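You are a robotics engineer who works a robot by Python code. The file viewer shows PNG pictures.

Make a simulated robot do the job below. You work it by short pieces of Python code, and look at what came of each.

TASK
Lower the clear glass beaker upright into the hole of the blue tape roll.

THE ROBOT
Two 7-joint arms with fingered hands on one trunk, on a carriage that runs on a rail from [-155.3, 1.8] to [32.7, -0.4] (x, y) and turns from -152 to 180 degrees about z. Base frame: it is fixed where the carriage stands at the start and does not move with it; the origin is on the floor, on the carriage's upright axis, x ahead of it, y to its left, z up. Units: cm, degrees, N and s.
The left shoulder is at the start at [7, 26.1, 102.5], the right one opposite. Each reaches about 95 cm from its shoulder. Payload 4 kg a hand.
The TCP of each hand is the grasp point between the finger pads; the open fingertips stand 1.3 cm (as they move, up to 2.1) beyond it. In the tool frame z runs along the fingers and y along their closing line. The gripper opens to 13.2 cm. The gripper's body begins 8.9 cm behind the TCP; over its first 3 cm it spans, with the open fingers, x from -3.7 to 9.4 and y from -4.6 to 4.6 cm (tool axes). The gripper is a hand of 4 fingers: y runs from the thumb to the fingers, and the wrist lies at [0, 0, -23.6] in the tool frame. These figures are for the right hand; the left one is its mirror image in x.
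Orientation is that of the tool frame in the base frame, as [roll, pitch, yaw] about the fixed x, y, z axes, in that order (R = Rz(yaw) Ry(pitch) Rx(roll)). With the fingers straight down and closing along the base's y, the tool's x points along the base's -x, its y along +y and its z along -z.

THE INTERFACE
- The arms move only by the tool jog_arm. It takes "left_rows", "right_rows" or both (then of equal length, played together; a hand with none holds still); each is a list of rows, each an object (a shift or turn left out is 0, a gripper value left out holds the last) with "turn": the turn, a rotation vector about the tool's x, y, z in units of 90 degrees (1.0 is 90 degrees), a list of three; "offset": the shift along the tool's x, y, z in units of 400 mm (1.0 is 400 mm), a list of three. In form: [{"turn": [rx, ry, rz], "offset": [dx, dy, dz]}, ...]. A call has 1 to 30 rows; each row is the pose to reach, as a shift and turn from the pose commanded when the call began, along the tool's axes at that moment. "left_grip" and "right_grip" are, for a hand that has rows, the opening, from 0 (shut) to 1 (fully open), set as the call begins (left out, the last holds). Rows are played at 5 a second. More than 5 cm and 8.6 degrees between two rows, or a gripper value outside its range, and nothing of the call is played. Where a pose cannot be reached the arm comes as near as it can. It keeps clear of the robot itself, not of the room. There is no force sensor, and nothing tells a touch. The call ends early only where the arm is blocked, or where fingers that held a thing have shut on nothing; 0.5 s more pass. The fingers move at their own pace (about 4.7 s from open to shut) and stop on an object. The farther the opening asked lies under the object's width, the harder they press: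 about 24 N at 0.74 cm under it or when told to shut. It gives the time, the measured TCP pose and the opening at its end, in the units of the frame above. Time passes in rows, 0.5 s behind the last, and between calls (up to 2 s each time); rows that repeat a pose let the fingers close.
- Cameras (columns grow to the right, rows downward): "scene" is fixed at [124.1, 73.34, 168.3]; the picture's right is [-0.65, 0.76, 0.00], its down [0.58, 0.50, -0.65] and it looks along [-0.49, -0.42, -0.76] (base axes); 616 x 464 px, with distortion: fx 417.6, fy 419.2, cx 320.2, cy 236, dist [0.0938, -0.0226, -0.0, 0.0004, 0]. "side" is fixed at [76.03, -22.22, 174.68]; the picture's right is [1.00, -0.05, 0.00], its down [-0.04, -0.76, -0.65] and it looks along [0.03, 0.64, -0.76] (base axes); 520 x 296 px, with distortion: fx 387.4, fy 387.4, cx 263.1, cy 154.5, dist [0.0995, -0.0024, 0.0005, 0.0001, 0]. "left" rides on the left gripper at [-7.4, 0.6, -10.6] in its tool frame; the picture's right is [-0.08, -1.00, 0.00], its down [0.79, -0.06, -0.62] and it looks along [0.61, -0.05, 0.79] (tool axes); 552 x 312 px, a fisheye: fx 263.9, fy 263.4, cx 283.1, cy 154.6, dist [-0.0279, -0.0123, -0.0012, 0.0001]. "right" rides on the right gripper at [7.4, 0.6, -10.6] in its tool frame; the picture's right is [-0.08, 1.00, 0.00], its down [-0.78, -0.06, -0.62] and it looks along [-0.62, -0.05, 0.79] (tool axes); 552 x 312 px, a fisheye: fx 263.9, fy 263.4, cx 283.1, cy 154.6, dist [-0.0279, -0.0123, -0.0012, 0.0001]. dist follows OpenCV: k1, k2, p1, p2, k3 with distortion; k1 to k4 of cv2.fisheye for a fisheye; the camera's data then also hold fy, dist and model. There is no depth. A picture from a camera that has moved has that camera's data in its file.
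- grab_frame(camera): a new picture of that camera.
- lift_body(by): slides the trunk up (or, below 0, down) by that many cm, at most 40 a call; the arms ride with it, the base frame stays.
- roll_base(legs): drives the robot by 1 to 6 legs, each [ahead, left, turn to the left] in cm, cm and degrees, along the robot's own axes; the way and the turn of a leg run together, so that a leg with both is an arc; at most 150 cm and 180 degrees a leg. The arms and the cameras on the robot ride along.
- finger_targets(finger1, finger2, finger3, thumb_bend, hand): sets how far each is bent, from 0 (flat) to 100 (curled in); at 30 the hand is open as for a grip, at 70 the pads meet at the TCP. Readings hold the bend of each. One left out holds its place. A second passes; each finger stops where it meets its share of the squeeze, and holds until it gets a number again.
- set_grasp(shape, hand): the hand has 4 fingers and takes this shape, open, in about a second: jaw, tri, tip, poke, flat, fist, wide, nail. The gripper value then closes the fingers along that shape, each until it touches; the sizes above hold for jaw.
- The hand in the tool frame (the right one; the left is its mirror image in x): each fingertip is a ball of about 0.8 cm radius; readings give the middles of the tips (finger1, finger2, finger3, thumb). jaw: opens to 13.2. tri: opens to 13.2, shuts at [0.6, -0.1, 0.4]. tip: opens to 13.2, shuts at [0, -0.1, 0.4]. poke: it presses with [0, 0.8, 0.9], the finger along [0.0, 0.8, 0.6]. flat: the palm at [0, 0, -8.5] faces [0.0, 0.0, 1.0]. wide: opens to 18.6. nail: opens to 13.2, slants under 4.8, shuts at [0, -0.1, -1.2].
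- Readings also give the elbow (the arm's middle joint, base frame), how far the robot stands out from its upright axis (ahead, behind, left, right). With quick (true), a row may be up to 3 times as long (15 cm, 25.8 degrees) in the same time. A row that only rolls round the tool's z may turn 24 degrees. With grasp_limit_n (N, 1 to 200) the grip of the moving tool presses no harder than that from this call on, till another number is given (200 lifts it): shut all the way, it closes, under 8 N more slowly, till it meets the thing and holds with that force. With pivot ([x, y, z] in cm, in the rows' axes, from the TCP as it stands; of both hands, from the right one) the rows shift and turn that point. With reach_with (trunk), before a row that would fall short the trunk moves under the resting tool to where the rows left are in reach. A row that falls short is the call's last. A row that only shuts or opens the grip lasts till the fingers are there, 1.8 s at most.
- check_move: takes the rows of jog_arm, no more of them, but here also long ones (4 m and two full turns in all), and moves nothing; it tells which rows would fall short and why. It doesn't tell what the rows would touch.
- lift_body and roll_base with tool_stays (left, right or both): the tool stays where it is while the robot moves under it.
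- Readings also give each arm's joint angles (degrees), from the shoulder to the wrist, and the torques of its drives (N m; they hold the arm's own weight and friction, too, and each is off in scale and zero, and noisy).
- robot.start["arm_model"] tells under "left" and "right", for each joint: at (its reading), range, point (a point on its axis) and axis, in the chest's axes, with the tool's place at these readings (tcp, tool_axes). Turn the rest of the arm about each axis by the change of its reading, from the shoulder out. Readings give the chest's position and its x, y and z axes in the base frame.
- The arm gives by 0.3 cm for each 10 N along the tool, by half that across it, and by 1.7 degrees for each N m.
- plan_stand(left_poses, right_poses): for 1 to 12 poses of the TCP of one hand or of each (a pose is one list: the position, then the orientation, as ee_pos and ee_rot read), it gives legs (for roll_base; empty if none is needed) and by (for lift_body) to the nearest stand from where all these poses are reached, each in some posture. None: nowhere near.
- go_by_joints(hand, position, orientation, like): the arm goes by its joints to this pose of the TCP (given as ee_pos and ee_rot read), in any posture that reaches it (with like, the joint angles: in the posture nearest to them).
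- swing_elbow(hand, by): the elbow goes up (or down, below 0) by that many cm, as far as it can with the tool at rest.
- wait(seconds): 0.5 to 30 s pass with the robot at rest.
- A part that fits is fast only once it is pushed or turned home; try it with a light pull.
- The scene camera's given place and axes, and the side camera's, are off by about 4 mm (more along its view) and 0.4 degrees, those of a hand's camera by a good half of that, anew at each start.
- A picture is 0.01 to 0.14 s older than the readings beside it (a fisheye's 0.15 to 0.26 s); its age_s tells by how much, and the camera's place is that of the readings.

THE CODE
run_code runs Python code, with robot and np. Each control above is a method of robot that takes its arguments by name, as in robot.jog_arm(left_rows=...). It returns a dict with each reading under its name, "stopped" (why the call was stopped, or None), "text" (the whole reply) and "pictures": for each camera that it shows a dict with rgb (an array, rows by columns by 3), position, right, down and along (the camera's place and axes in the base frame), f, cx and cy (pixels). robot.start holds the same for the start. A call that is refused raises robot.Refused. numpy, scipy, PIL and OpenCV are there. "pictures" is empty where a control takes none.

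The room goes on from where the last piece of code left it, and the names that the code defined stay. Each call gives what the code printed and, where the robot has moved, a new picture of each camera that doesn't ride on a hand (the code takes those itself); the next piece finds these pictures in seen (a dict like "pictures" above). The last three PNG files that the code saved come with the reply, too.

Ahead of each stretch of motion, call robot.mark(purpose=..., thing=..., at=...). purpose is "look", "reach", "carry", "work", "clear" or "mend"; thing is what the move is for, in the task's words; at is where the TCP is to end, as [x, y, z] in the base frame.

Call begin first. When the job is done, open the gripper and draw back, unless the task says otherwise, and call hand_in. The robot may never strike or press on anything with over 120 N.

Request:
begin()

```text
The code runs in /workdir/runs/start0.
clock: 0.0
left_ee_pos: [47.5, 48.68, 109.29]
left_ee_rot: [-180.0, 0.0, -179.9]
left_opening: 13.2
left_shape: jaw
left_bend: [30.0, 30.0, 30.0, 30.0]
left_fingertips: [[-2.34, 7.4, 0.53], [-0.02, 7.42, 0.47], [2.28, 7.4, 0.45], [-0.01, -7.59, 0.41]]
left_joint angles: [-8.7, 132.8, 24.5, 96.7, 133.5, -94.8, 111.5]
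left_joint torques: [10.72, 11.61, 8.63, -5.25, -0.97, -0.05, 0.03]
left_elbow: [13.82, 52.57, 128.01]
right_ee_pos: [55.86, 2.6, 118.3]
right_ee_rot: [179.9, 0.0, 179.9]
right_opening: 13.18
right_shape: jaw
right_bend: [30.0, 30.0, 30.0, 30.0]
right_fingertips: [[2.27, 7.48, 0.58], [-0.09, 7.4, 0.54], [-2.26, 7.4, 0.51], [-0.03, -7.48, 0.35]]
right_joint angles: [131.4, -7.6, -109.9, 27.4, -48.3, 115.2, 127.1]
right_joint torques: [18.64, 6.66, 3.42, -5.24, 0.88, -0.08, 0.3]
right_elbow: [35.09, -18.35, 125.94]
trunk travel left (down, up): [-50.2, 43.8]
robot x, y, heading: [-0.19, 0.55, 0.2]
stands out: [65.2, 176.5, 60.8, 32.6]
chest position: [-0.07, 0.03, 102.53]
chest axes: [[1.0, 0.0, 0.0], [0.0, 1.0, 0.0], [0.0, 0.0, 1.0]]
at 0 s; pictures: scene, side
```

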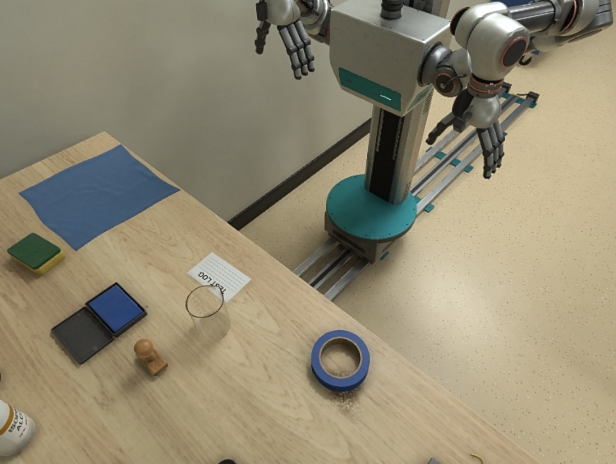

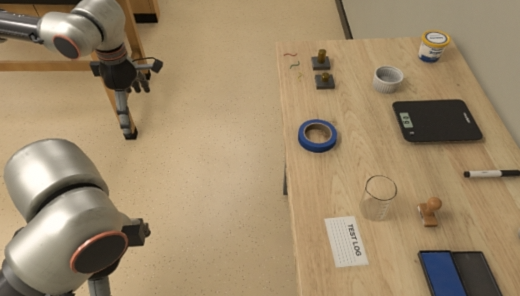

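```python
import cv2
from PIL import Image
print(robot.start.keys())
P=robot.start['pictures']
for k,v in P.items():
    print(k,{a:b for a,b in v.items() if a!='rgb'})
def crop(rgb,box,s,name):
    x0,y0,x1,y1=box
    im=cv2.resize(np.ascontiguousarray(rgb[y0:y1,x0:x1]).astype(np.uint8),None,fx=s,fy=s,interpolation=cv2.INTER_CUBIC)
    Image.fromarray(im).save(name)
crop(P['scene']['rgb'],(160,250,400,430),5,'a.png')
crop(P['side']['rgb'],(270,100,450,280),6,'b.png')
print(robot.start['arm_model'])
```

```text
dict_keys(['stopped', 'text', 'clock', 'left_ee_pos', 'left_ee_rot', 'left_opening', 'left_shape', 'left_bend', 'left_fingertips', 'left_joint angles', 'left_joint torques', 'left_elbow', 'right_ee_pos', 'right_ee_rot', 'right_opening', 'right_shape', 'right_bend', 'right_fingertips', 'right_joint angles', 'right_joint torques', 'right_elbow', 'trunk travel left (down, up)', 'robot x, y, heading', 'stands out', 'chest position', 'chest axes', 'pictures', 'arm_model'])
scene {'position': array([124.1 ,  73.34, 168.3 ]), 'right': array([-0.6538,  0.7567,  0.    ]), 'down': array([ 0.5762,  0.4979, -0.6482]), 'along': array([-0.4905, -0.4238, -0.7615]), 'f': 417.6, 'cx': 320.2, 'cy': 236.0, 'fy': 419.2, 'dist': array([ 0.0938, -0.0226, -0.    ,  0.0004,  0.    ]), 'model': 'radial', 'age_s': 0.084}
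right {'position': array([ 48.34,   3.06, 128.8 ]), 'right': array([7.630e-02, 9.971e-01, 7.000e-04]), 'down': array([ 0.7847, -0.0604,  0.617 ]), 'along': array([ 0.6152, -0.0465, -0.787 ]), 'f': 263.9, 'cx': 283.1, 'cy': 154.6, 'fy': 263.4, 'dist': array([-0.0279, -0.0123, -0.0012,  0.0001]), 'model': 'fisheye', 'age_s': 0.184}
left {'position': array([ 54.84,  49.25, 119.92]), 'right': array([ 7.960e-02, -9.968e-01, -2.000e-04]), 'down': array([-0.7856, -0.0628,  0.6156]), 'along': array([-0.6137, -0.0489, -0.788 ]), 'f': 263.9, 'cx': 283.1, 'cy': 154.6, 'fy': 263.4, 'dist': array([-0.0279, -0.0123, -0.0012,  0.0001]), 'model': 'fisheye', 'age_s': 0.235}
side {'position': array([ 76.03, -22.22, 174.68]), 'right': array([ 0.9989, -0.0459,  0.    ]), 'down': array([-0.0351, -0.7631, -0.6453]), 'along': array([ 0.0296,  0.6446, -0.764 ]), 'f': 387.4, 'cx': 263.1, 'cy': 154.5, 'fy': 387.4, 'dist': array([ 0.0995, -0.0024,  0.0005,  0.0001,  0.    ]), 'model': 'radial', 'age_s': 0.074}
{'left': {'at': [-8.7, 132.77, 24.51, 96.67, 133.46, -94.82, 111.54], 'range': [[-66.0, 170.0], [-23.0, 147.0], [-147.0, 147.0], [2.0, 144.0], [-164.0, 164.0], [-115.0, 115.0], [-172.0, 172.0]], 'point': [[7.0, 18.79, 0.0], [7.0, 26.1, 0.0], [8.15, 34.31, 7.5], [13.79, 52.57, 25.52], [24.26, 50.89, 28.56], [47.46, 48.71, 30.46], [47.46, 48.72, 24.96]], 'axis': [[0.0, -1.0, 0.0], [0.9885, 0.0, -0.1513], [-0.1027, -0.7341, -0.6712], [0.3091, 0.6178, -0.723], [-0.9271, 0.3651, -0.0843], [-0.3664, -0.9305, -0.0004], [-0.0004, -0.0003, 1.0]], 'slides': [False, False, False, False, False, False, False], 'tcp': [47.47, 48.72, 6.82], 'tool_axes': [[-1.0, -0.0009, -0.0004], [-0.0009, 1.0, 0.0003], [0.0004, 0.0003, -1.0]]}, 'right': {'at': [131.38, -7.56, -109.94, 27.43, -48.3, 115.16, 127.13], 'range':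 [[-66.0, 170.0], [-23.0, 147.0], [-147.0, 147.0], [2.0, 144.0], [-164.0, 164.0], [-115.0, 115.0], [-172.0, 172.0]], 'point': [[7.0, -18.79, 0.0], [7.0, -26.1, 0.0], [15.32, -24.63, 7.32], [35.13, -18.28, 23.36], [43.46, -14.91, 29.75], [55.76, 2.52, 39.32], [55.76, 2.52, 33.82]], 'axis': [[0.0, -1.0, 0.0], [0.661, 0.0, -0.7504], [0.7439, 0.1315, 0.6553], [-0.655, 0.3381, 0.6758], [0.7214, 0.546, 0.4261], [-0.6037, 0.7972, 0.0005], [0.0005, 0.001, -1.0]], 'slides': [False, False, False, False, False, False, False], 'tcp': [55.77, 2.54, 15.69], 'tool_axes': [[-1.0, -0.0001, -0.0005], [-0.0001, 1.0, 0.001], [0.0005, 0.001, -1.0]]}}
at 0 s; pictures: a.png, b.png
```

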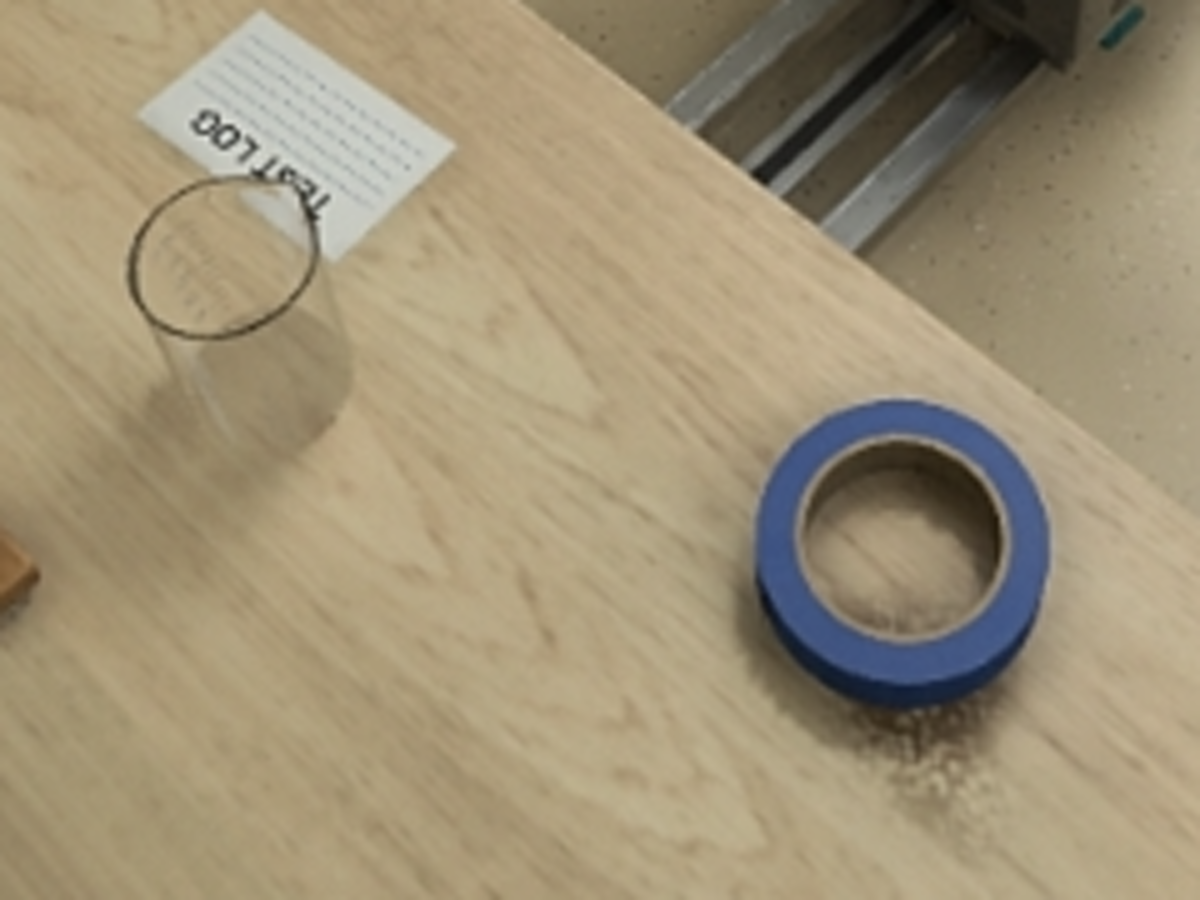

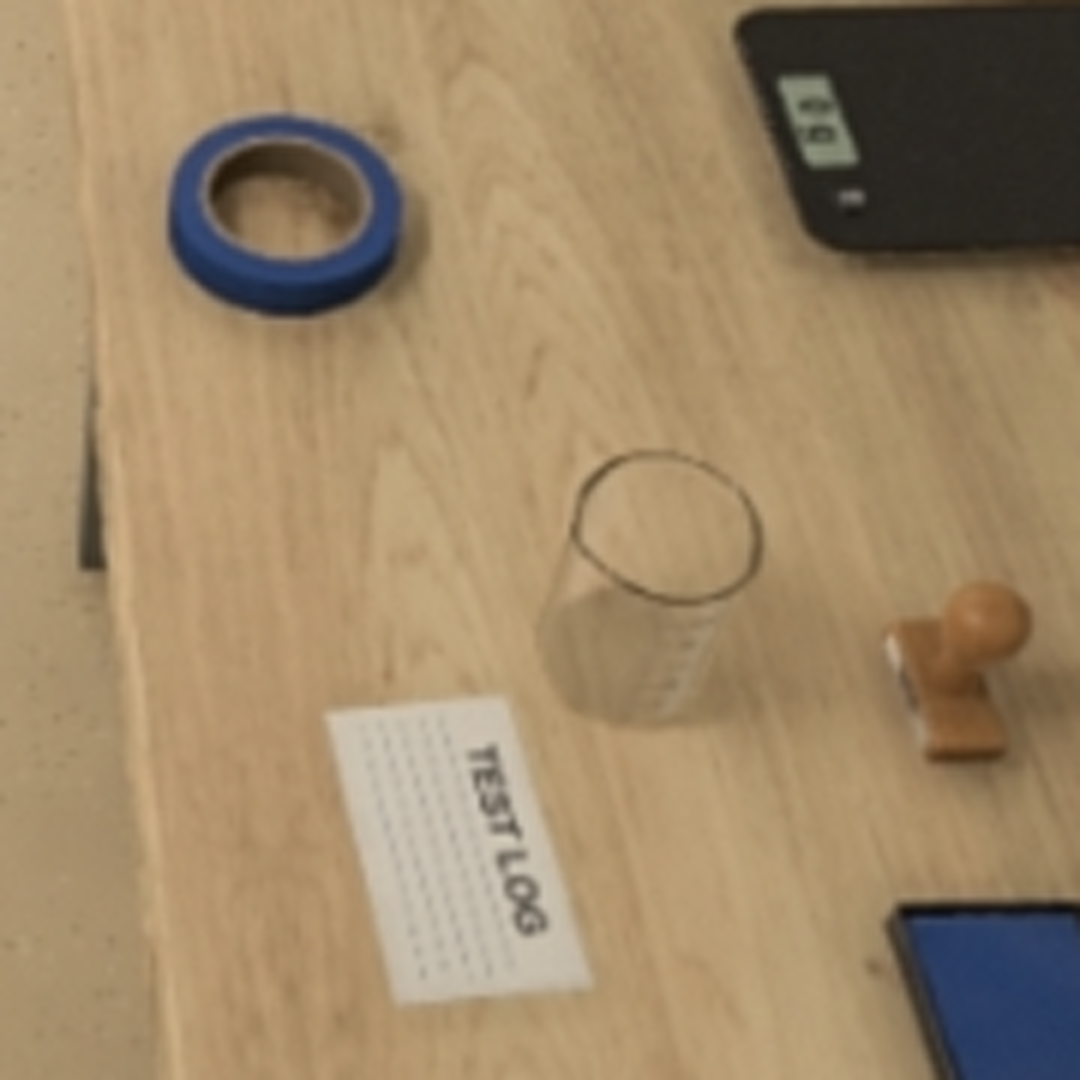

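```python
from scipy.optimize import least_squares
from scipy.spatial.transform import Rotation as Rot
def K(c): return np.array([[c['f'],0,c['cx']],[0,c['fy'],c['cy']],[0,0,1.]])
def Rc(c): return np.array([c['right'],c['down'],c['along']])
def proj(c,X):
    X=np.atleast_2d(X).astype(float); p=(X-c['position'])@Rc(c).T
    if c['model']=='fisheye':
        r=np.hypot(p[:,0],p[:,1]); th=np.arctan2(r,p[:,2]); k=c['dist']
        td=th*(1+k[0]*th**2+k[1]*th**4+k[2]*th**6+k[3]*th**8)
        return np.c_[c['f']*td*p[:,0]/r+c['cx'],c['fy']*td*p[:,1]/r+c['cy']]
    return cv2.projectPoints(p,np.zeros(3),np.zeros(3),K(c),np.array(c['dist'],float))[0][:,0]
def ray(c,uv):
    uv=np.array(uv,float).reshape(-1,1,2)
    if c['model']=='fisheye': n=cv2.fisheye.undistortPoints(uv,K(c),np.array(c['dist'],float))[:,0]
    else: n=cv2.undistortPoints(uv,K(c),np.array(c['dist'],float))[:,0]
    d=np.c_[n,np.ones(len(n))]@Rc(c); return d/np.linalg.norm(d,axis=1)[:,None]
def tri(obs):
    A=np.zeros((3,3));b=np.zeros(3)
    for c,uv in obs:
        d=ray(c,uv)[0];M=np.eye(3)-np.outer(d,d);A+=M;b+=M@c['position']
    X=np.linalg.solve(A,b)
    return X,[np.round(proj(c,X)[0]-uv,2) for c,uv in obs]
def onz(c,uv,z):
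    d=ray(c,uv); t=(z-c['position'][2])/d[:,2]; return c['position']+d*t[:,None]
sc,sd=P['scene'],P['side']
ua=lambda X,Y:np.array([160+(X+.5)/5-.5,250+(Y+.5)/5-.5])
ub=lambda X,Y:np.array([270+(X+.5)/6-.5,100+(Y+.5)/6-.5])
for n,a,b in [('card near-left',(457,147),(326,714)),('card',(332,263),(503,696)),('card',(137,116),(594,988)),('card',(262,9),(397,1005)),('tape top',(903,539),(287,199)),('rim',(224,258),(668,527)),('spout',(294,184),(574,535))]:
    print(n,tri([(sc,ua(*a)),(sd,ub(*b))]))
Image.fromarray(P['left']['rgb']).save('l.png');Image.fromarray(P['right']['rgb']).save('r.png')
```

```text
card near-left (array([93.58663905, 26.91207977, 90.92054319]), [array([ 1.22, -0.48]), array([1.07, 0.48])])
card (array([101.05253299,  27.38365239,  91.02792727]), [array([ 1.79, -0.64]), array([1.51, 0.57])])
card (array([101.77364706,  14.87198595,  90.96078358]), [array([ 1.15, -0.33]), array([1.09, 0.41])])
card (array([94.27120735, 14.39081488, 91.08233128]), [array([ 1.05, -0.34]), array([1.04, 0.45])])
tape top (array([95.51459002, 54.00902968, 92.98452585]), [array([ 1.5 , -0.75]), array([0.97, 0.51])])
rim (array([106.22034676,  29.4242402 ,  99.92412577]), [array([ 1.61, -0.52]), array([1.28, 0.41])])
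spout (array([102.44438981,  29.00700807, 100.17310197]), [array([ 1.58, -0.54]), array([1.29, 0.46])])
at 0 s; pictures: l.png, r.png
```

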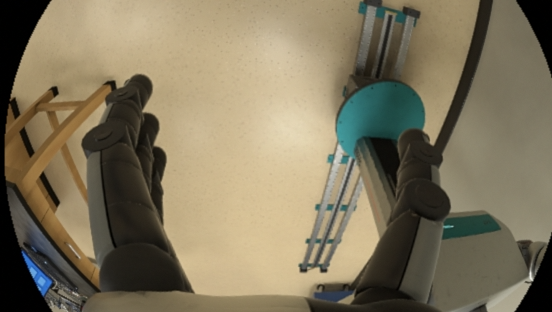

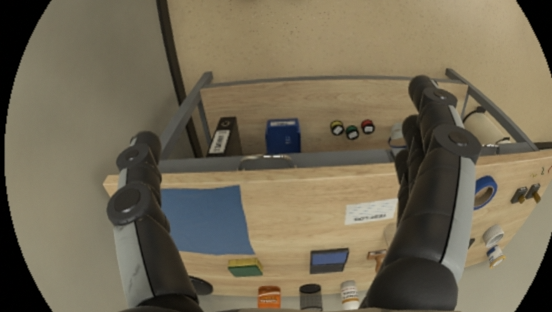

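```python
from scipy.ndimage import map_coordinates, gaussian_filter1d
def circ(c,r,a): return np.c_[c[0]+r*np.cos(a),c[1]+r*np.sin(a),np.full(len(a),c[2])]
def samp(img,uv): return map_coordinates(img,[uv[:,1],uv[:,0]],order=3,mode='nearest')
def edgepts(cam,img,c,r,dr,mode,angs):
    out=[]
    rs=np.linspace(r-dr,r+dr,61)
    for a in angs:
        X=np.c_[c[0]+rs*np.cos(a),c[1]+rs*np.sin(a),np.full(61,c[2])]
        uv=proj(cam,X); v=samp(img,uv)
        s={'dark':-v,'bright':v,'up':np.gradient(v),'down':-np.gradient(v)}[mode]
        i=np.argmax(gaussian_filter1d(s,1.5))
        if 2<i<58: out.append(uv[i])
    return np.array(out)
def fitc(cam,uv,z):
    X=onz(cam,uv,z)
    f=lambda p:np.hypot(X[:,0]-p[0],X[:,1]-p[1])-p[2]
    r=least_squares(f,[*X[:,:2].mean(0),3.5],loss='soft_l1',f_scale=0.03)
    return np.round(r.x,2),round(float(np.median(abs(r.fun))),3),len(X)
A=np.radians(np.arange(0,360,5))
for n,c in (('scene',sc),('side',sd)):
    im=c['rgb'].astype(float); g=im.mean(2); bl=im[...,2]-im[...,0]
    cc=onz(c,{'scene':ua(224,258),'side':ub(668,527)}[n],100)[0]
    uv=edgepts(c,g,cc,3.5,0.6,'dark',A); print(n,'rim',fitc(c,uv,100))
    cc=onz(c,{'scene':ua(903,539),'side':ub(287,199)}[n],93.2)[0]
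    uv=edgepts(c,bl,cc,4.1,0.6,'up',A); print(n,'core outer',fitc(c,uv,93.2))
    uv=edgepts(c,im[...,0],cc,3.9,0.5,'bright',A); print(n,'core mid',fitc(c,uv,93.2))
    uv=edgepts(c,bl,cc,5.7,0.6,'down',A); print(n,'outer',fitc(c,uv,93.2))
print('wall',onz(sc,[(238,229),(368,137)],0))
print('table edge',onz(sc,[(106,131),(300,280),(530,460)],91),onz(sd,[(276,42),(298,290)],91))
print(robot.plan_stand(left_poses=[[106.2,29.4,98,180,0,180],[106.2,29.4,106,180,0,180],[95.5,54,106,180,0,180],[95.5,54,98,180,0,180]])['text'])
```

```text
scene rim (array([106.4 ,  29.21,   3.44]), 0.033, 71)
scene core outer (array([95.75, 53.8 ,  4.08]), 0.011, 72)
scene core mid (array([95.73, 53.79,  3.89]), 0.013, 72)
scene outer (array([96.03, 53.98,  5.72]), 0.136, 69)
side rim (array([105.9 ,  29.55,   3.47]), 0.056, 72)
side core outer (array([95.14, 54.21,  4.11]), 0.028, 72)
side core mid (array([95.12, 54.22,  3.86]), 0.02, 55)
side outer (array([95.16, 54.11,  5.55]), 0.044, 63)
wall [[ 40.7412979  -56.80808237   0.        ]
 [-69.24279098 -52.21005083   0.        ]]
table edge [[ 85.11012219 -44.984374    91.        ]
 [ 86.96196949  35.30152606  91.        ]
 [ 88.0588796   87.23104939  91.        ]] [[ 86.55377336 102.69564968  91.        ]
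 [ 85.04495328   9.75661683  91.        ]]
legs: [[32.4, -0.38, 0.0], [0.0, 0.0, -30.0]]
by: 20.0
at 0 s; pictures: scene, side
```

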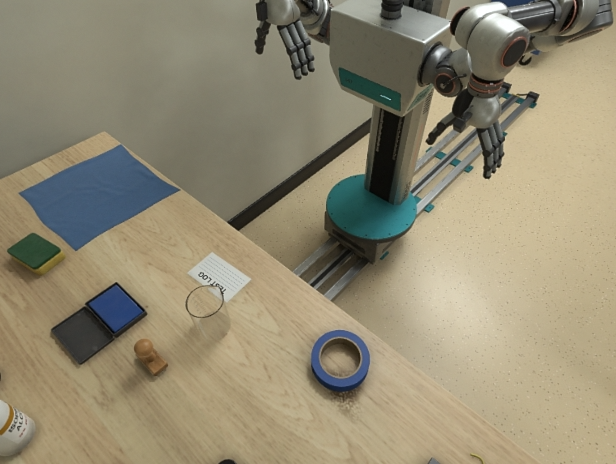

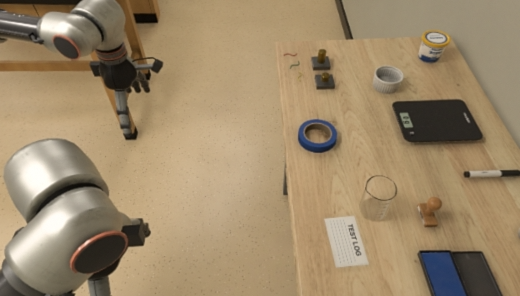

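```python
M=robot.start['arm_model']['left']
def fk(q,pts=False):
    R=np.eye(3);t=np.zeros(3);out=[]
    for i in range(7):
        p=np.array(M['point'][i]);a=np.array(M['axis'][i]);a=a/np.linalg.norm(a)
        out.append(R@p+t)
        Ri=Rot.from_rotvec(a*np.radians(q[i]-M['at'][i])).as_matrix()
        t=R@(p-Ri@p)+t;R=R@Ri
    r=(R@np.array(M['tcp'])+t,R@np.array(M['tool_axes']).T)
    return r+(out,) if pts else r
def E(rpy): return Rot.from_euler('xyz',rpy,degrees=True).as_matrix()
lo,hi=np.array(M['range']).T
def ik(p,R,q0):
    def f(q):
        a,b=fk(q);return np.r_[a-p,30*Rot.from_matrix(b@R.T).as_rotvec(),0.003*(q-q0)]
    r=least_squares(f,np.clip(q0,lo+.1,hi-.1),bounds=(lo,hi));return r.x,np.linalg.norm(r.fun[:6])
for hd,lift in [(-20,0),(-25,0),(-30,0),(-25,5)]:
    Rb=E([0,0,hd]);tb=np.array([32,-.4,102.5+lift]);q=np.array(M['at'])
    print(hd,lift,'hand lands',Rb@np.array(M['tcp'])+tb)
    for p in [[106.2,29.4,107],[106.2,29.4,97.5],[106.2,29.4,104],[95.5,54,104],[95.5,54,97.5],[95.5,54,112]]:
        q,e=ik(Rb.T@(np.array(p)-tb),Rb.T@E([180,0,180+hd]),q)
        print('  ',p,np.round(q),round(e,2),np.round(Rb@fk(q,True)[2][3]+tb))
```

```text
-20 0 hand lands [ 93.27043009  29.14612828 109.32      ]
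   [106.2, 29.4, 107] [-34. 141.  32.  66. 132. -95.  96.] 0.0 [ 73.  36. 126.]
   [106.2, 29.4, 97.5] [-36. 136.  28.  79. 129. -83. 101.] 0.0 [ 73.  39. 123.]
   [106.2, 29.4, 104] [-34. 139.  30.  70. 131. -91.  98.] 0.0 [ 73.  37. 125.]
   [95.5, 54, 104] [ -2. 120.   4.  77. 119. -99.  80.] 0.0 [ 62.  51. 121.]
   [95.5, 54, 97.5] [  3. 115.  -3.  84. 115. -93.  84.] 0.0 [ 61.  53. 118.]
   [95.5, 54, 112] [  -9.  127.   11.   62.  124. -106.   74.] 0.0 [ 64.  47. 125.]
-25 0 hand lands [ 95.61239236  23.6936265  109.32      ]
   [106.2, 29.4, 107] [-26. 134.  27.  72. 129. -96.  94.] 0.0 [ 73.  38. 125.]
   [106.2, 29.4, 97.5] [-27. 128.  23.  84. 124. -85.  99.] 0.0 [ 74.  40. 123.]
   [106.2, 29.4, 104] [-26. 132.  26.  76. 127. -92.  96.] 0.0 [ 73.  39. 125.]
   [95.5, 54, 104] [ 12. 122. -13.  78. 121. -97.  73.] 0.0 [ 62.  50. 122.]
   [95.5, 54, 97.5] [ 17. 120. -22.  86. 119. -89.  76.] 0.0 [ 61.  51. 120.]
   [95.5, 54, 112] [   2.  129.   -5.   64.  126. -104.   67.] 0.0 [ 64.  46. 126.]
-30 0 hand lands [ 97.47022592  18.05775767 109.32      ]
   [106.2, 29.4, 107] [-17. 127.  21.  77. 125. -98.  92.] 0.0 [ 74.  39. 124.]
   [106.2, 29.4, 97.5] [-16. 120.  16.  89. 119. -88.  97.] 0.0 [ 74.  42. 120.]
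   [106.2, 29.4, 104] [-16. 125.  20.  81. 123. -95.  94.] 0.0 [ 74.  40. 123.]
   [95.5, 54, 104] [ 24. 125. -26.  80. 121. -97.  67.] 0.0 [ 62.  49. 122.]
   [95.5, 54, 97.5] [ 28. 123. -36.  87. 119. -88.  69.] 0.0 [ 61.  50. 121.]
   [95.5, 54, 112] [  13.  130.  -17.   66.  126. -104.   60.] 0.0 [ 64.  45. 126.]
-25 5 hand lands [ 95.61239236  23.6936265  114.32      ]
   [106.2, 29.4, 107] [-26. 131.  24.  79. 127. -90.  97.] 0.0 [ 73.  39. 129.]
   [106.2, 29.4, 97.5] [-29. 126.  21.  88. 122. -79. 101.] 0.0 [ 74.  41. 126.]
   [106.2, 29.4, 104] [-27. 129.  23.  82. 125. -86.  98.] 0.0 [ 74.  40. 128.]
   [95.5, 54, 104] [ 12. 124. -22.  84. 124. -87.  73.] 0.0 [ 62.  49. 128.]
   [95.5, 54, 97.5] [ 13. 122. -29.  89. 121. -79.  75.] 0.0 [ 62.  50. 126.]
   [95.5, 54, 112] [  6. 129. -14.  73. 129. -96.  68.] 0.0 [ 62.  47. 130.]
at 0 s; pictures: none, as the robot has not moved
```

```python
robot.mark(purpose="reach",thing="clear glass beaker",at=[95.6,23.7,109.3])
r=robot.roll_base(legs=[[32,-0.38,0],[0,0,-25]])
print(r['text'])
L0=robot.grab_frame(camera='left')['pictures']['left']
crop(L0['rgb'],(0,0,552,312),2,'l.png')
```

```text
clock: 3.7
left_ee_pos: [94.89, 23.9, 109.31]
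left_ee_rot: [180.0, 0.0, 155.4]
left_opening: 13.2
left_shape: jaw
left_bend: [30.0, 30.0, 30.0, 30.0]
left_fingertips: [[-2.34, 7.4, 0.53], [-0.02, 7.42, 0.47], [2.28, 7.4, 0.45], [-0.01, -7.59, 0.41]]
left_joint angles: [-8.7, 132.8, 24.5, 96.7, 133.5, -94.8, 111.5]
left_joint torques: [11.03, 11.65, 8.75, -5.16, -0.98, -0.02, -0.01]
left_elbow: [66.06, 41.88, 128.2]
right_ee_pos: [83.14, -21.5, 118.2]
right_ee_rot: [179.9, 0.1, 155.3]
right_opening: 13.18
right_shape: jaw
right_bend: [30.0, 30.0, 30.0, 30.0]
right_fingertips: [[2.27, 7.48, 0.58], [-0.09, 7.4, 0.54], [-2.26, 7.4, 0.51], [-0.03, -7.48, 0.35]]
right_joint angles: [131.4, -7.6, -109.9, 27.4, -48.3, 115.2, 127.1]
right_joint torques: [18.71, 6.5, 3.44, -5.12, 0.92, -0.1, 0.3]
right_elbow: [55.8, -31.52, 126.08]
trunk travel left (down, up): [-50.2, 43.8]
robot x, y, heading: [31.45, -0.1, -24.2]
stands out: [65.2, 194.7, 60.8, 95.7]
chest position: [31.41, -0.37, 102.46]
chest axes: [[0.9084, -0.4181, -0.0001], [0.4181, 0.9084, 0.0004], [-0.0001, -0.0004, 1.0]]
at 4 s; pictures: scene, side, l.png
```

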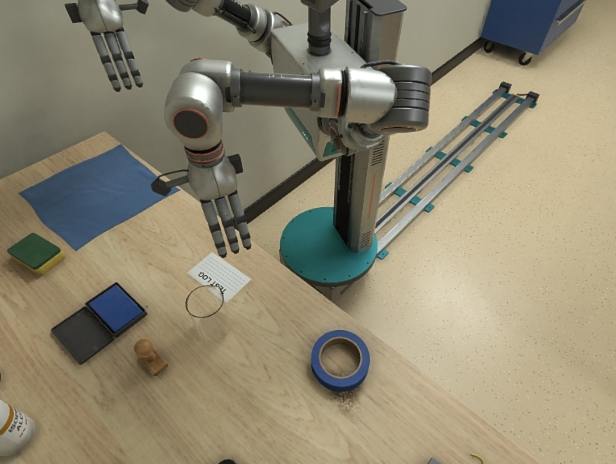

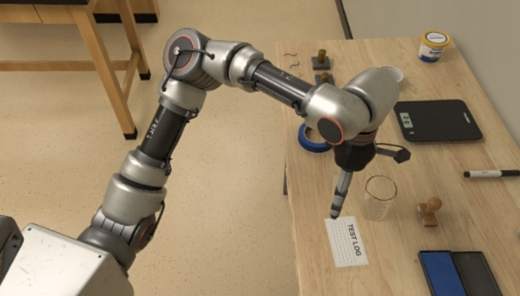

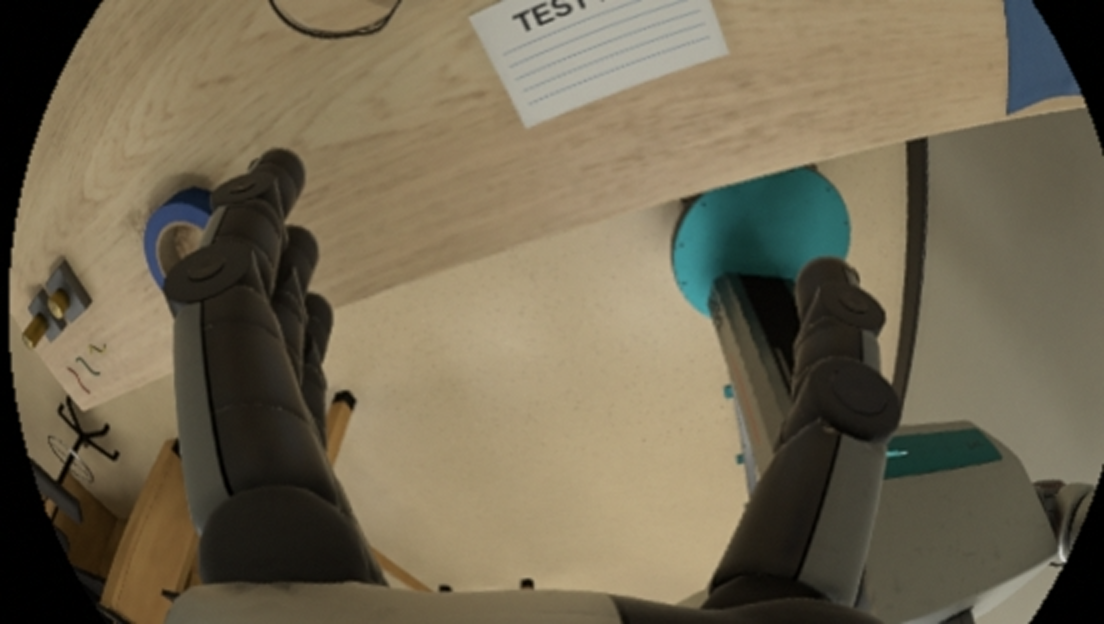

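```python
last=r
def pose(r): return np.array(r['left_ee_pos'],float),E(r['left_ee_rot'])
def rows_for(pts,Rs=None,base=None):
    p0,R0=base if base is not None else pose(last)
    rows=[]
    for i,p in enumerate(pts):
        R=R0 if Rs is None else Rs[i]
        rows.append({'offset':[float(x) for x in R0.T@(np.array(p)-p0)/40],'turn':[float(x) for x in Rot.from_matrix(R0.T@R).as_rotvec()/(np.pi/2)]})
    return rows
def line(p,n,R=None):
    p0,R0=pose(last); s=np.arange(1,n+1)/n; s=s*s*(3-2*s)
    pts=[p0+(np.array(p)-p0)*k for k in s]
    Rs=None if R is None else [R0@Rot.from_rotvec(Rot.from_matrix(R0.T@R).as_rotvec()*k).as_matrix() for k in s]
    return rows_for(pts,Rs)
def show(r):
    print('stopped',r['stopped'])
    for k in r:
        if k.startswith('left') or k=='clock': print(k,r[k])
r0=r
robot.mark(purpose="reach",thing="clear glass beaker",at=[106.15,29.4,104])
last=r1=robot.jog_arm(left_rows=line([106.15,29.4,104],7,E([180,0,160])))
show(last)
L1=robot.grab_frame(camera='left')['pictures']['left']
crop(L1['rgb'],(0,0,552,312),2,'l.png')
print({a:b for a,b in L1.items() if a!='rgb'})
```

```text
stopped None
clock 5.5
left_ee_pos [106.17, 29.48, 103.98]
left_ee_rot [-179.8, 0.2, 159.7]
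left_opening 13.2
left_shape jaw
left_bend [30.0, 30.0, 30.0, 30.0]
left_fingertips [[-2.34, 7.4, 0.53], [-0.02, 7.42, 0.47], [2.28, 7.4, 0.45], [-0.01, -7.59, 0.41]]
left_joint angles [-27.5, 133.0, 25.6, 74.2, 128.5, -91.8, 99.4]
left_joint torques [15.3, 12.63, 8.24, -4.6, -1.01, 0.05, 0.05]
left_elbow [73.02, 38.24, 124.8]
left joints allow a turn about the tool's z of [280.0, -80.0]
{'position': array([113.17,  27.51, 114.73]), 'right': array([-0.2725, -0.9622,  0.0033]), 'down': array([-0.7572,  0.2167,  0.6162]), 'along': array([-0.5936,  0.1655, -0.7875]), 'f': 263.9, 'cx': 283.1, 'cy': 154.6, 'fy': 263.4, 'dist': array([-0.0279, -0.0123, -0.0012,  0.0001]), 'model': 'fisheye', 'age_s': 0.222}
at 5 s; pictures: scene, side, l.png
```

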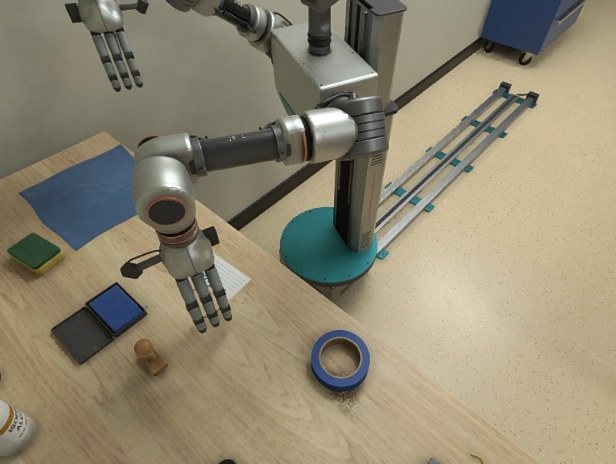

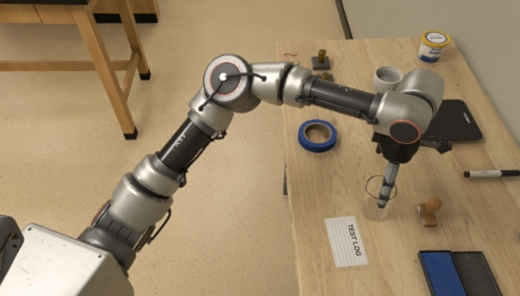

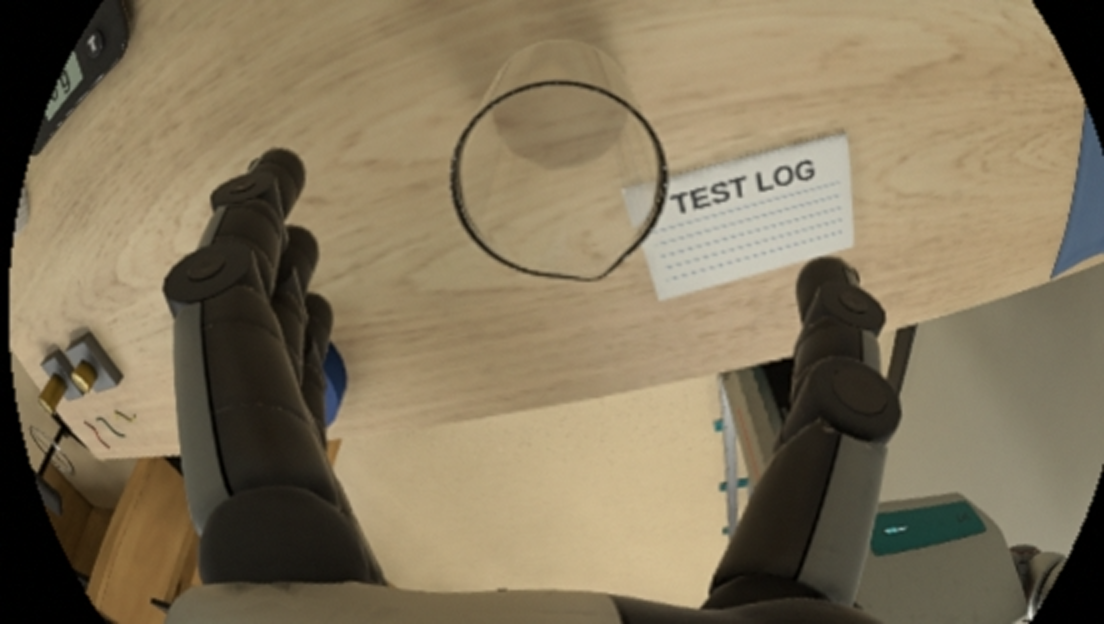

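```python
u2=lambda X,Y:np.array([(X+.5)/2-.5,(Y+.5)/2-.5])
g=L1['rgb'].astype(float).mean(2)
cc=onz(L1,u2(559,176),100)[0]
uvr1=edgepts(L1,g,cc,3.45,0.5,'dark',np.radians(np.r_[0:165:4,215:360:4]))
for z in (99.5,100,100.5): print(z,fitc(L1,uvr1,z))
for a,b in [((527,128),(660,300)),((469,17),(622,188)),((729,54),(855,246))]:
    print(tri([(L0,u2(*a)),(L1,u2(*b))]), onz(L1,u2(*b),91),onz(L0,u2(*a),91))
print(onz(L1,u2(847,135),91))
def cropc(rgb,box,s,name,marks=(),lo=None,hi=None):
    x0,y0,x1,y1=box
    a=rgb[y0:y1,x0:x1].astype(np.float32)
    if lo is not None: a=(a-lo)/(hi-lo)*255
    im=np.clip(cv2.resize(a,None,fx=s,fy=s,interpolation=cv2.INTER_CUBIC),0,255).astype(np.uint8)
    for uv,col in marks:
        for u,v in uv: cv2.circle(im,(int(round((u-x0+.5)*s-.5)),int(round((v-y0+.5)*s-.5))),1,col,-1)
    Image.fromarray(im).save(name)
cropc(L1['rgb'],(210,0,350,150),7,'a.png',lo=60,hi=190)
```

```text
99.5 (array([106.52,  29.62,   3.37]), 0.018, 61)
100 (array([106.74,  29.55,   3.26]), 0.018, 61)
100.5 (array([106.95,  29.49,   3.15]), 0.017, 61)
(array([93.22022312, 27.16349864, 89.36856222]), [array([-0.07,  0.06]), array([ 0.06, -0.04])]) [[94.49765379 27.19503097 91.        ]] [[93.6835128  26.84594291 91.        ]]
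(array([100.9190155 ,  27.76756724,  88.91979326]), [array([-0.33,  0.31]), array([ 0.36, -0.29])]) [[101.88356587  27.78989632  91.        ]] [[100.99716316  27.29488235  91.        ]]
(array([94.02541142, 14.20384671, 89.47368041]), [array([ 0.32, -0.3 ]), array([-0.33,  0.24])]) [[95.20608081 14.96055169 91.        ]] [[94.38976707 14.61237873 91.        ]]
[[102.33047709  15.48493912  91.        ]]
at 5 s; pictures: a.png
```

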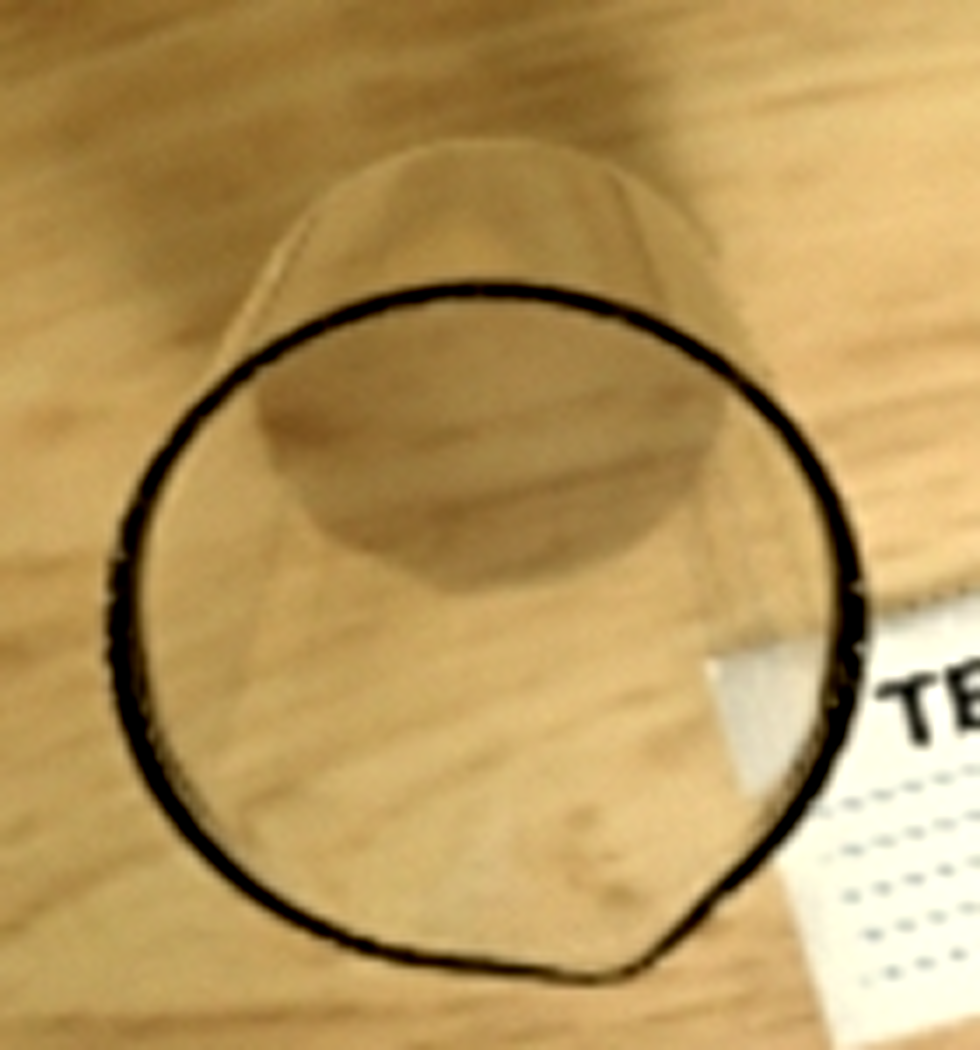

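```python
def card_edges(cam,cor,which=range(4)):
    b=cam['rgb'][...,2].astype(float); out=[]
    C=onz(cam,cor,90); cen=C.mean(0)
    for i in which:
        a,c=C[i],C[(i+1)%4]; n=(a+c)/2-cen; n/=np.linalg.norm(n)
        for t in np.linspace(.1,.9,9):
            X=a+(c-a)*t+np.linspace(-.45,.45,61)[:,None]*n; uv=proj(cam,X)
            if uv.min()<2: continue
            j=np.argmax(gaussian_filter1d(-np.gradient(samp(b,uv)),2))
            if 3<j<57: out.append((i,*uv[j]))
    return np.array(out)
cards={'sc':card_edges(sc,[ua(457,147),ua(332,263),ua(137,116),ua(262,9)]),
'sd':card_edges(sd,[ub(326,714),ub(503,696),ub(594,988),ub(397,1005)]),
'L1':card_edges(L1,[u2(660,300),u2(622,188),u2(847,135),u2(855,246)]),
'L0':card_edges(L0,[u2(527,128),u2(469,17),proj(L0,[101.7,14.8,90])[0],u2(729,54)])}
AR=np.radians(np.r_[0:160:8,220:360:8])
rims={'L1':uvr1};cores={}
for n,c,u,t in (('sc',sc,ua(224,258),ua(903,539)),('sd',sd,ub(668,527),ub(287,199))):
    im=c['rgb'].astype(float)
    rims[n]=edgepts(c,im.mean(2),onz(c,u,100)[0],3.45,0.6,'dark',AR)
    cores[n]=edgepts(c,im[...,2]-im[...,0],onz(c,t,93.2)[0],4.1,0.6,'up',A[::2])
u7=lambda X,Y:np.array([210+(X+.5)/7-.5,(Y+.5)/7-.5])
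bases={'L1':np.array([u7(*p) for p in [(258,410),(275,465),(315,525),(385,562),(450,592),(520,592),(600,568),(670,520),(715,450),(722,405),(490,137),(420,148),(350,183),(570,148),(640,180),(700,230)]])}
cams={'sc':sc,'sd':sd,'L0':L0,'L1':L1}
def adj(c,d):
    R=Rc(c); c2=dict(c); c2['position']=c['position']+d[:3]@R
    c2['right'],c2['down'],c2['along']=Rot.from_rotvec(np.radians(d[3:])).as_matrix()@R
    return c2
def unpack(x):
    hs=[k for k in cams if k[0]=='L']
    C={'sc':adj(sc,x[0:6]),'sd':adj(sd,x[6:12])}
    for i,k in enumerate(hs): C[k]=adj(cams[k],x[12:18]+x[36+6*i:42+6*i])
    return C
def res(x):
    C=unpack(x); zt=x[18]; cor=x[19:27].reshape(4,2); bx,by,bz,br,bb=x[27:32]; tx,ty,tz,tr=x[32:36]
    r=[x[0:12]/np.tile([.3,.3,.5,.3,.3,.3],2),x[12:18]/np.array([.17,.17,.25,.17,.17,.17]),x[36:]/np.tile([.06,.06,.06,.1,.1,.1],len(x[36:])//6)]
    sg=lambda k:0.05 if k[0]=='L' else 0.1
    for k,e in cards.items():
        X=onz(C[k],e[:,1:],zt+.03)[:,:2]; i=e[:,0].astype(int); a=cor[i]; d=cor[(i+1)%4]-a; d=d/np.linalg.norm(d,axis=1)[:,None]
        r.append(((X-a)[:,0]*d[:,1]-(X-a)[:,1]*d[:,0])/sg(k))
    for D,(cx,cy,cz,cr),w in ((rims,(bx,by,bz,br),1),(cores,(tx,ty,tz,tr),1),(bases,(bx,by,zt+.2,bb),2)):
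        for k,uv in D.items():
            X=onz(C[k],uv,cz); r.append((np.hypot(X[:,0]-cx,X[:,1]-cy)-cr)/sg(k)/w)
    return np.concatenate(r)
def bundle():
    n=sum(k[0]=='L' for k in cams)
    x0=np.r_[np.zeros(18),90.3,93.6,26.9,101,27.4,101.8,14.9,94.3,14.4,106.3,29.5,99.3,3.45,3.3,95.5,54,92.8,4.1,np.zeros(6*n)]
    s=least_squares(res,x0,loss='soft_l1'); x=s.x
    sdv=np.sqrt(np.diag(np.linalg.inv(s.jac.T@s.jac)))
    print('cams',np.round(x[:18],2),np.round(x[36:],2));print('table',x[18],sdv[18],'beaker',np.round(x[27:32],2),np.round(sdv[27:32],2),'tape',np.round(x[32:36],2),np.round(sdv[32:36],2),'rms',np.sqrt(np.mean(s.fun**2)))
    return x
xb=bundle()
```

```text
cams [ 0.05 -0.   -0.28  0.29 -0.43  0.24  0.01 -0.09 -0.09  0.29  0.01 -0.09
  0.02 -0.01  0.13  0.15  0.03  0.09] [-0.07 -0.02 -0.02 -0.05  0.05  0.07  0.08  0.02  0.03  0.18 -0.04 -0.03]
table 89.92070860879781 0.3011121911038895 beaker [106.18  29.62  99.13   3.44   3.29] [0.2  0.18 0.26 0.02 0.04] tape [95.29 54.45 92.2   4.13] [0.23 0.24 0.31 0.02] rms 0.6690829412684995
at 5 s; pictures: none, as the robot has not moved
```

```python
G=[106.22,29.68,97.4]
robot.mark(purpose="reach",thing="clear glass beaker",at=G)
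last=r2=robot.jog_arm(left_rows=line(G,6,E([180,0,160])),left_grip=0.72)
show(last)
L2=robot.grab_frame(camera='left')['pictures']['left']
g=L2['rgb'].astype(float).mean(2)
uvr2=edgepts(L2,g,[106.3,29.65,99.15],3.44,0.5,'dark',AR)
f2=fitc(L2,uvr2,99.15);print(f2)
crop(L2['rgb'],(0,0,552,312),2,'a.png')
if last['stopped'] is None and np.hypot(f2[0][0]-G[0],f2[0][1]-G[1])<0.4:
    last=r3=robot.jog_arm(left_rows=[{'offset':[0,0,0]}],left_grip=0,grasp_limit_n=12)
    show(last)
    L3=robot.grab_frame(camera='left')['pictures']['left']
    crop(L3['rgb'],(0,0,552,312),2,'l.png')
```

```text
stopped None
clock 7.1
left_ee_pos [106.33, 29.72, 97.49]
left_ee_rot [179.9, -0.3, 160.3]
left_opening 9.43
left_shape jaw
left_bend [42.0, 42.0, 42.0, 42.0]
left_fingertips [[-2.33, 5.43, 0.56], [0.03, 5.61, 0.62], [2.27, 5.49, 0.59], [0.02, -5.46, 0.38]]
left_joint angles [-29.1, 129.6, 22.9, 81.6, 125.5, -84.4, 102.6]
left_joint torques [14.94, 12.23, 8.83, -4.55, -1.03, 0.07, 0.06]
left_elbow [73.68, 39.66, 122.7]
left joints allow a turn about the tool's z of [280.0, -80.0]
(array([106.05,  29.5 ,   3.53]), 0.017, 36)
stopped None
clock 9.9
left_ee_pos [106.34, 29.7, 97.48]
left_ee_rot [179.9, -0.2, 160.3]
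left_opening 5.98
left_shape jaw
left_bend [57.0, 53.0, 57.0, 48.0]
left_fingertips [[-2.3, 2.99, 0.48], [-0.04, 3.56, 0.46], [2.36, 2.89, 0.5], [-0.06, -4.64, 0.28]]
left_joint angles [-29.1, 129.6, 22.9, 81.6, 125.4, -84.3, 102.6]
left_joint torques [14.85, 12.36, 9.04, -4.99, -1.01, 0.0, -0.03]
left_elbow [73.68, 39.66, 122.7]
left joints allow a turn about the tool's z of [280.0, -80.0]
at 10 s; pictures: scene, side, a.png, l.png
```

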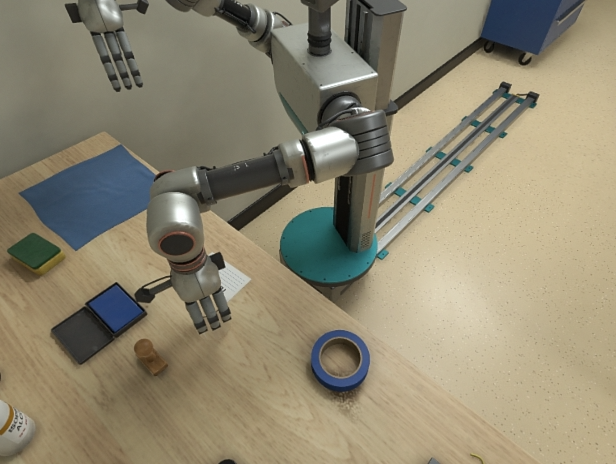

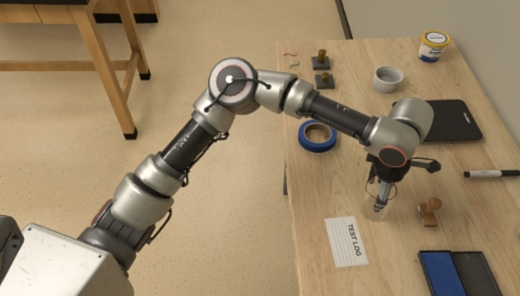

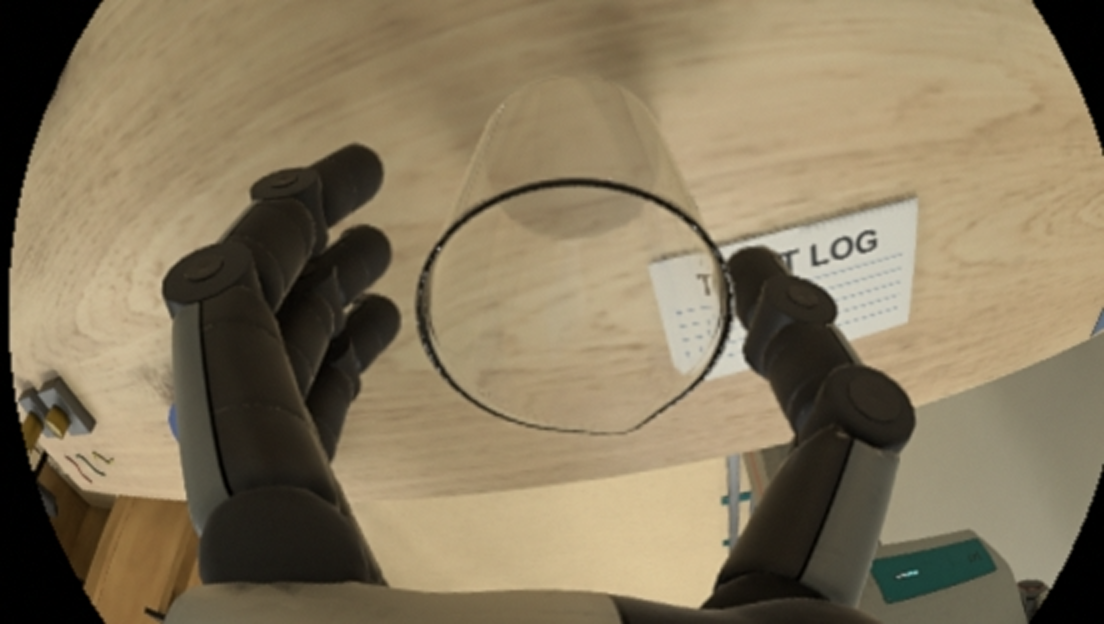

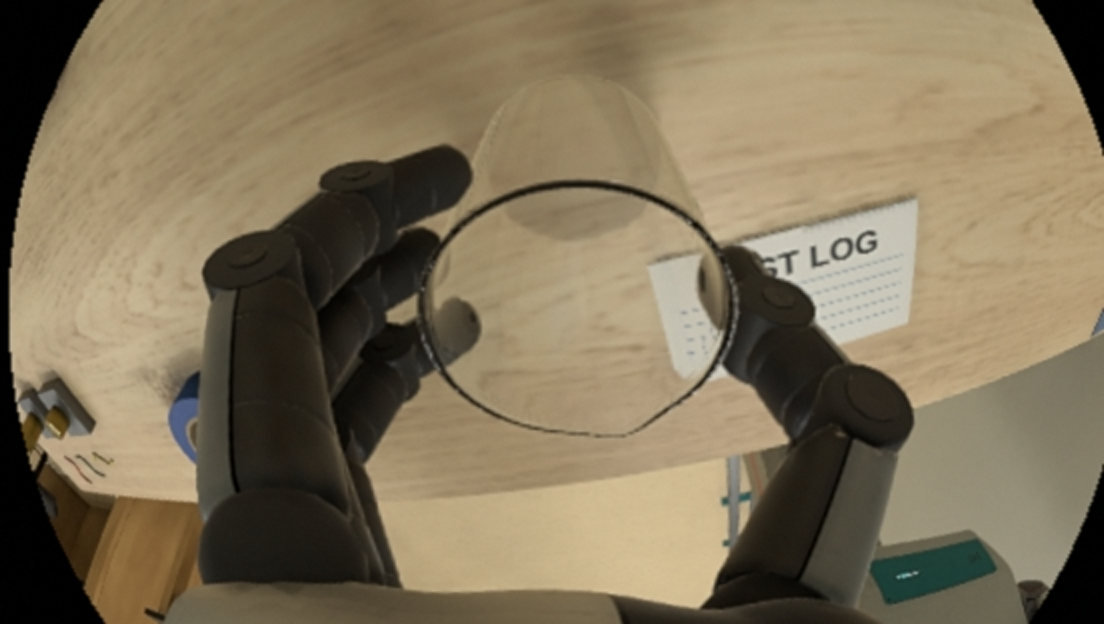

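```python
p0,R0=pose(last)
T=np.array([95.48,54.96,101.6])
ctrl=np.array([p0,p0+[0,0,8],[T[0],T[1],105.5],T])
s=np.arange(1,15)/14; s=s*s*(3-2*s)
pts=[(1-k)**3*ctrl[0]+3*(1-k)**2*k*ctrl[1]+3*(1-k)*k*k*ctrl[2]+k**3*ctrl[3] for k in s]
print(np.round(pts,1),np.linalg.norm(np.diff(pts,axis=0),axis=1).max())
robot.mark(purpose="carry",thing="clear glass beaker",at=[float(v) for v in T])
last=r4=robot.jog_arm(left_rows=rows_for(pts))
show(last)
L4=robot.grab_frame(camera='left')['pictures']['left']
crop(L4['rgb'],(0,0,552,312),2,'l.png')
```

```text
[[106.3  29.7  97.8]
 [106.2  29.9  98.7]
 [105.9  30.7 100. ]
 [105.2  32.3 101.3]
 [104.1  34.9 102.5]
 [102.6  38.4 103.5]
 [100.9  42.3 104. ]
 [ 99.2  46.3 104.1]
 [ 97.7  49.8 103.9]
 [ 96.6  52.4 103.4]
 [ 95.9  54.  102.8]
 [ 95.6  54.7 102.2]
 [ 95.5  54.9 101.8]
 [ 95.5  55.  101.6]] 4.355889272205481
stopped None
clock 13.1
left_ee_pos [95.42, 54.96, 101.71]
left_ee_rot [180.0, -0.3, 160.3]
left_opening 5.83
left_shape jaw
left_bend [57.0, 53.0, 58.0, 49.0]
left_fingertips [[-2.24, 2.91, 0.56], [-0.04, 3.56, 0.46], [2.36, 2.89, 0.5], [-0.01, -4.5, 0.45]]
left_joint angles [14.1, 116.6, -10.9, 79.2, 114.5, -99.1, 80.2]
left_joint torques [6.64, 19.8, 9.87, -3.04, -1.05, 0.08, 0.02]
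left_elbow [62.17, 51.47, 118.88]
left joints allow a turn about the tool's z of [250.0, -120.0]
at 13 s; pictures: scene, side, l.png
```

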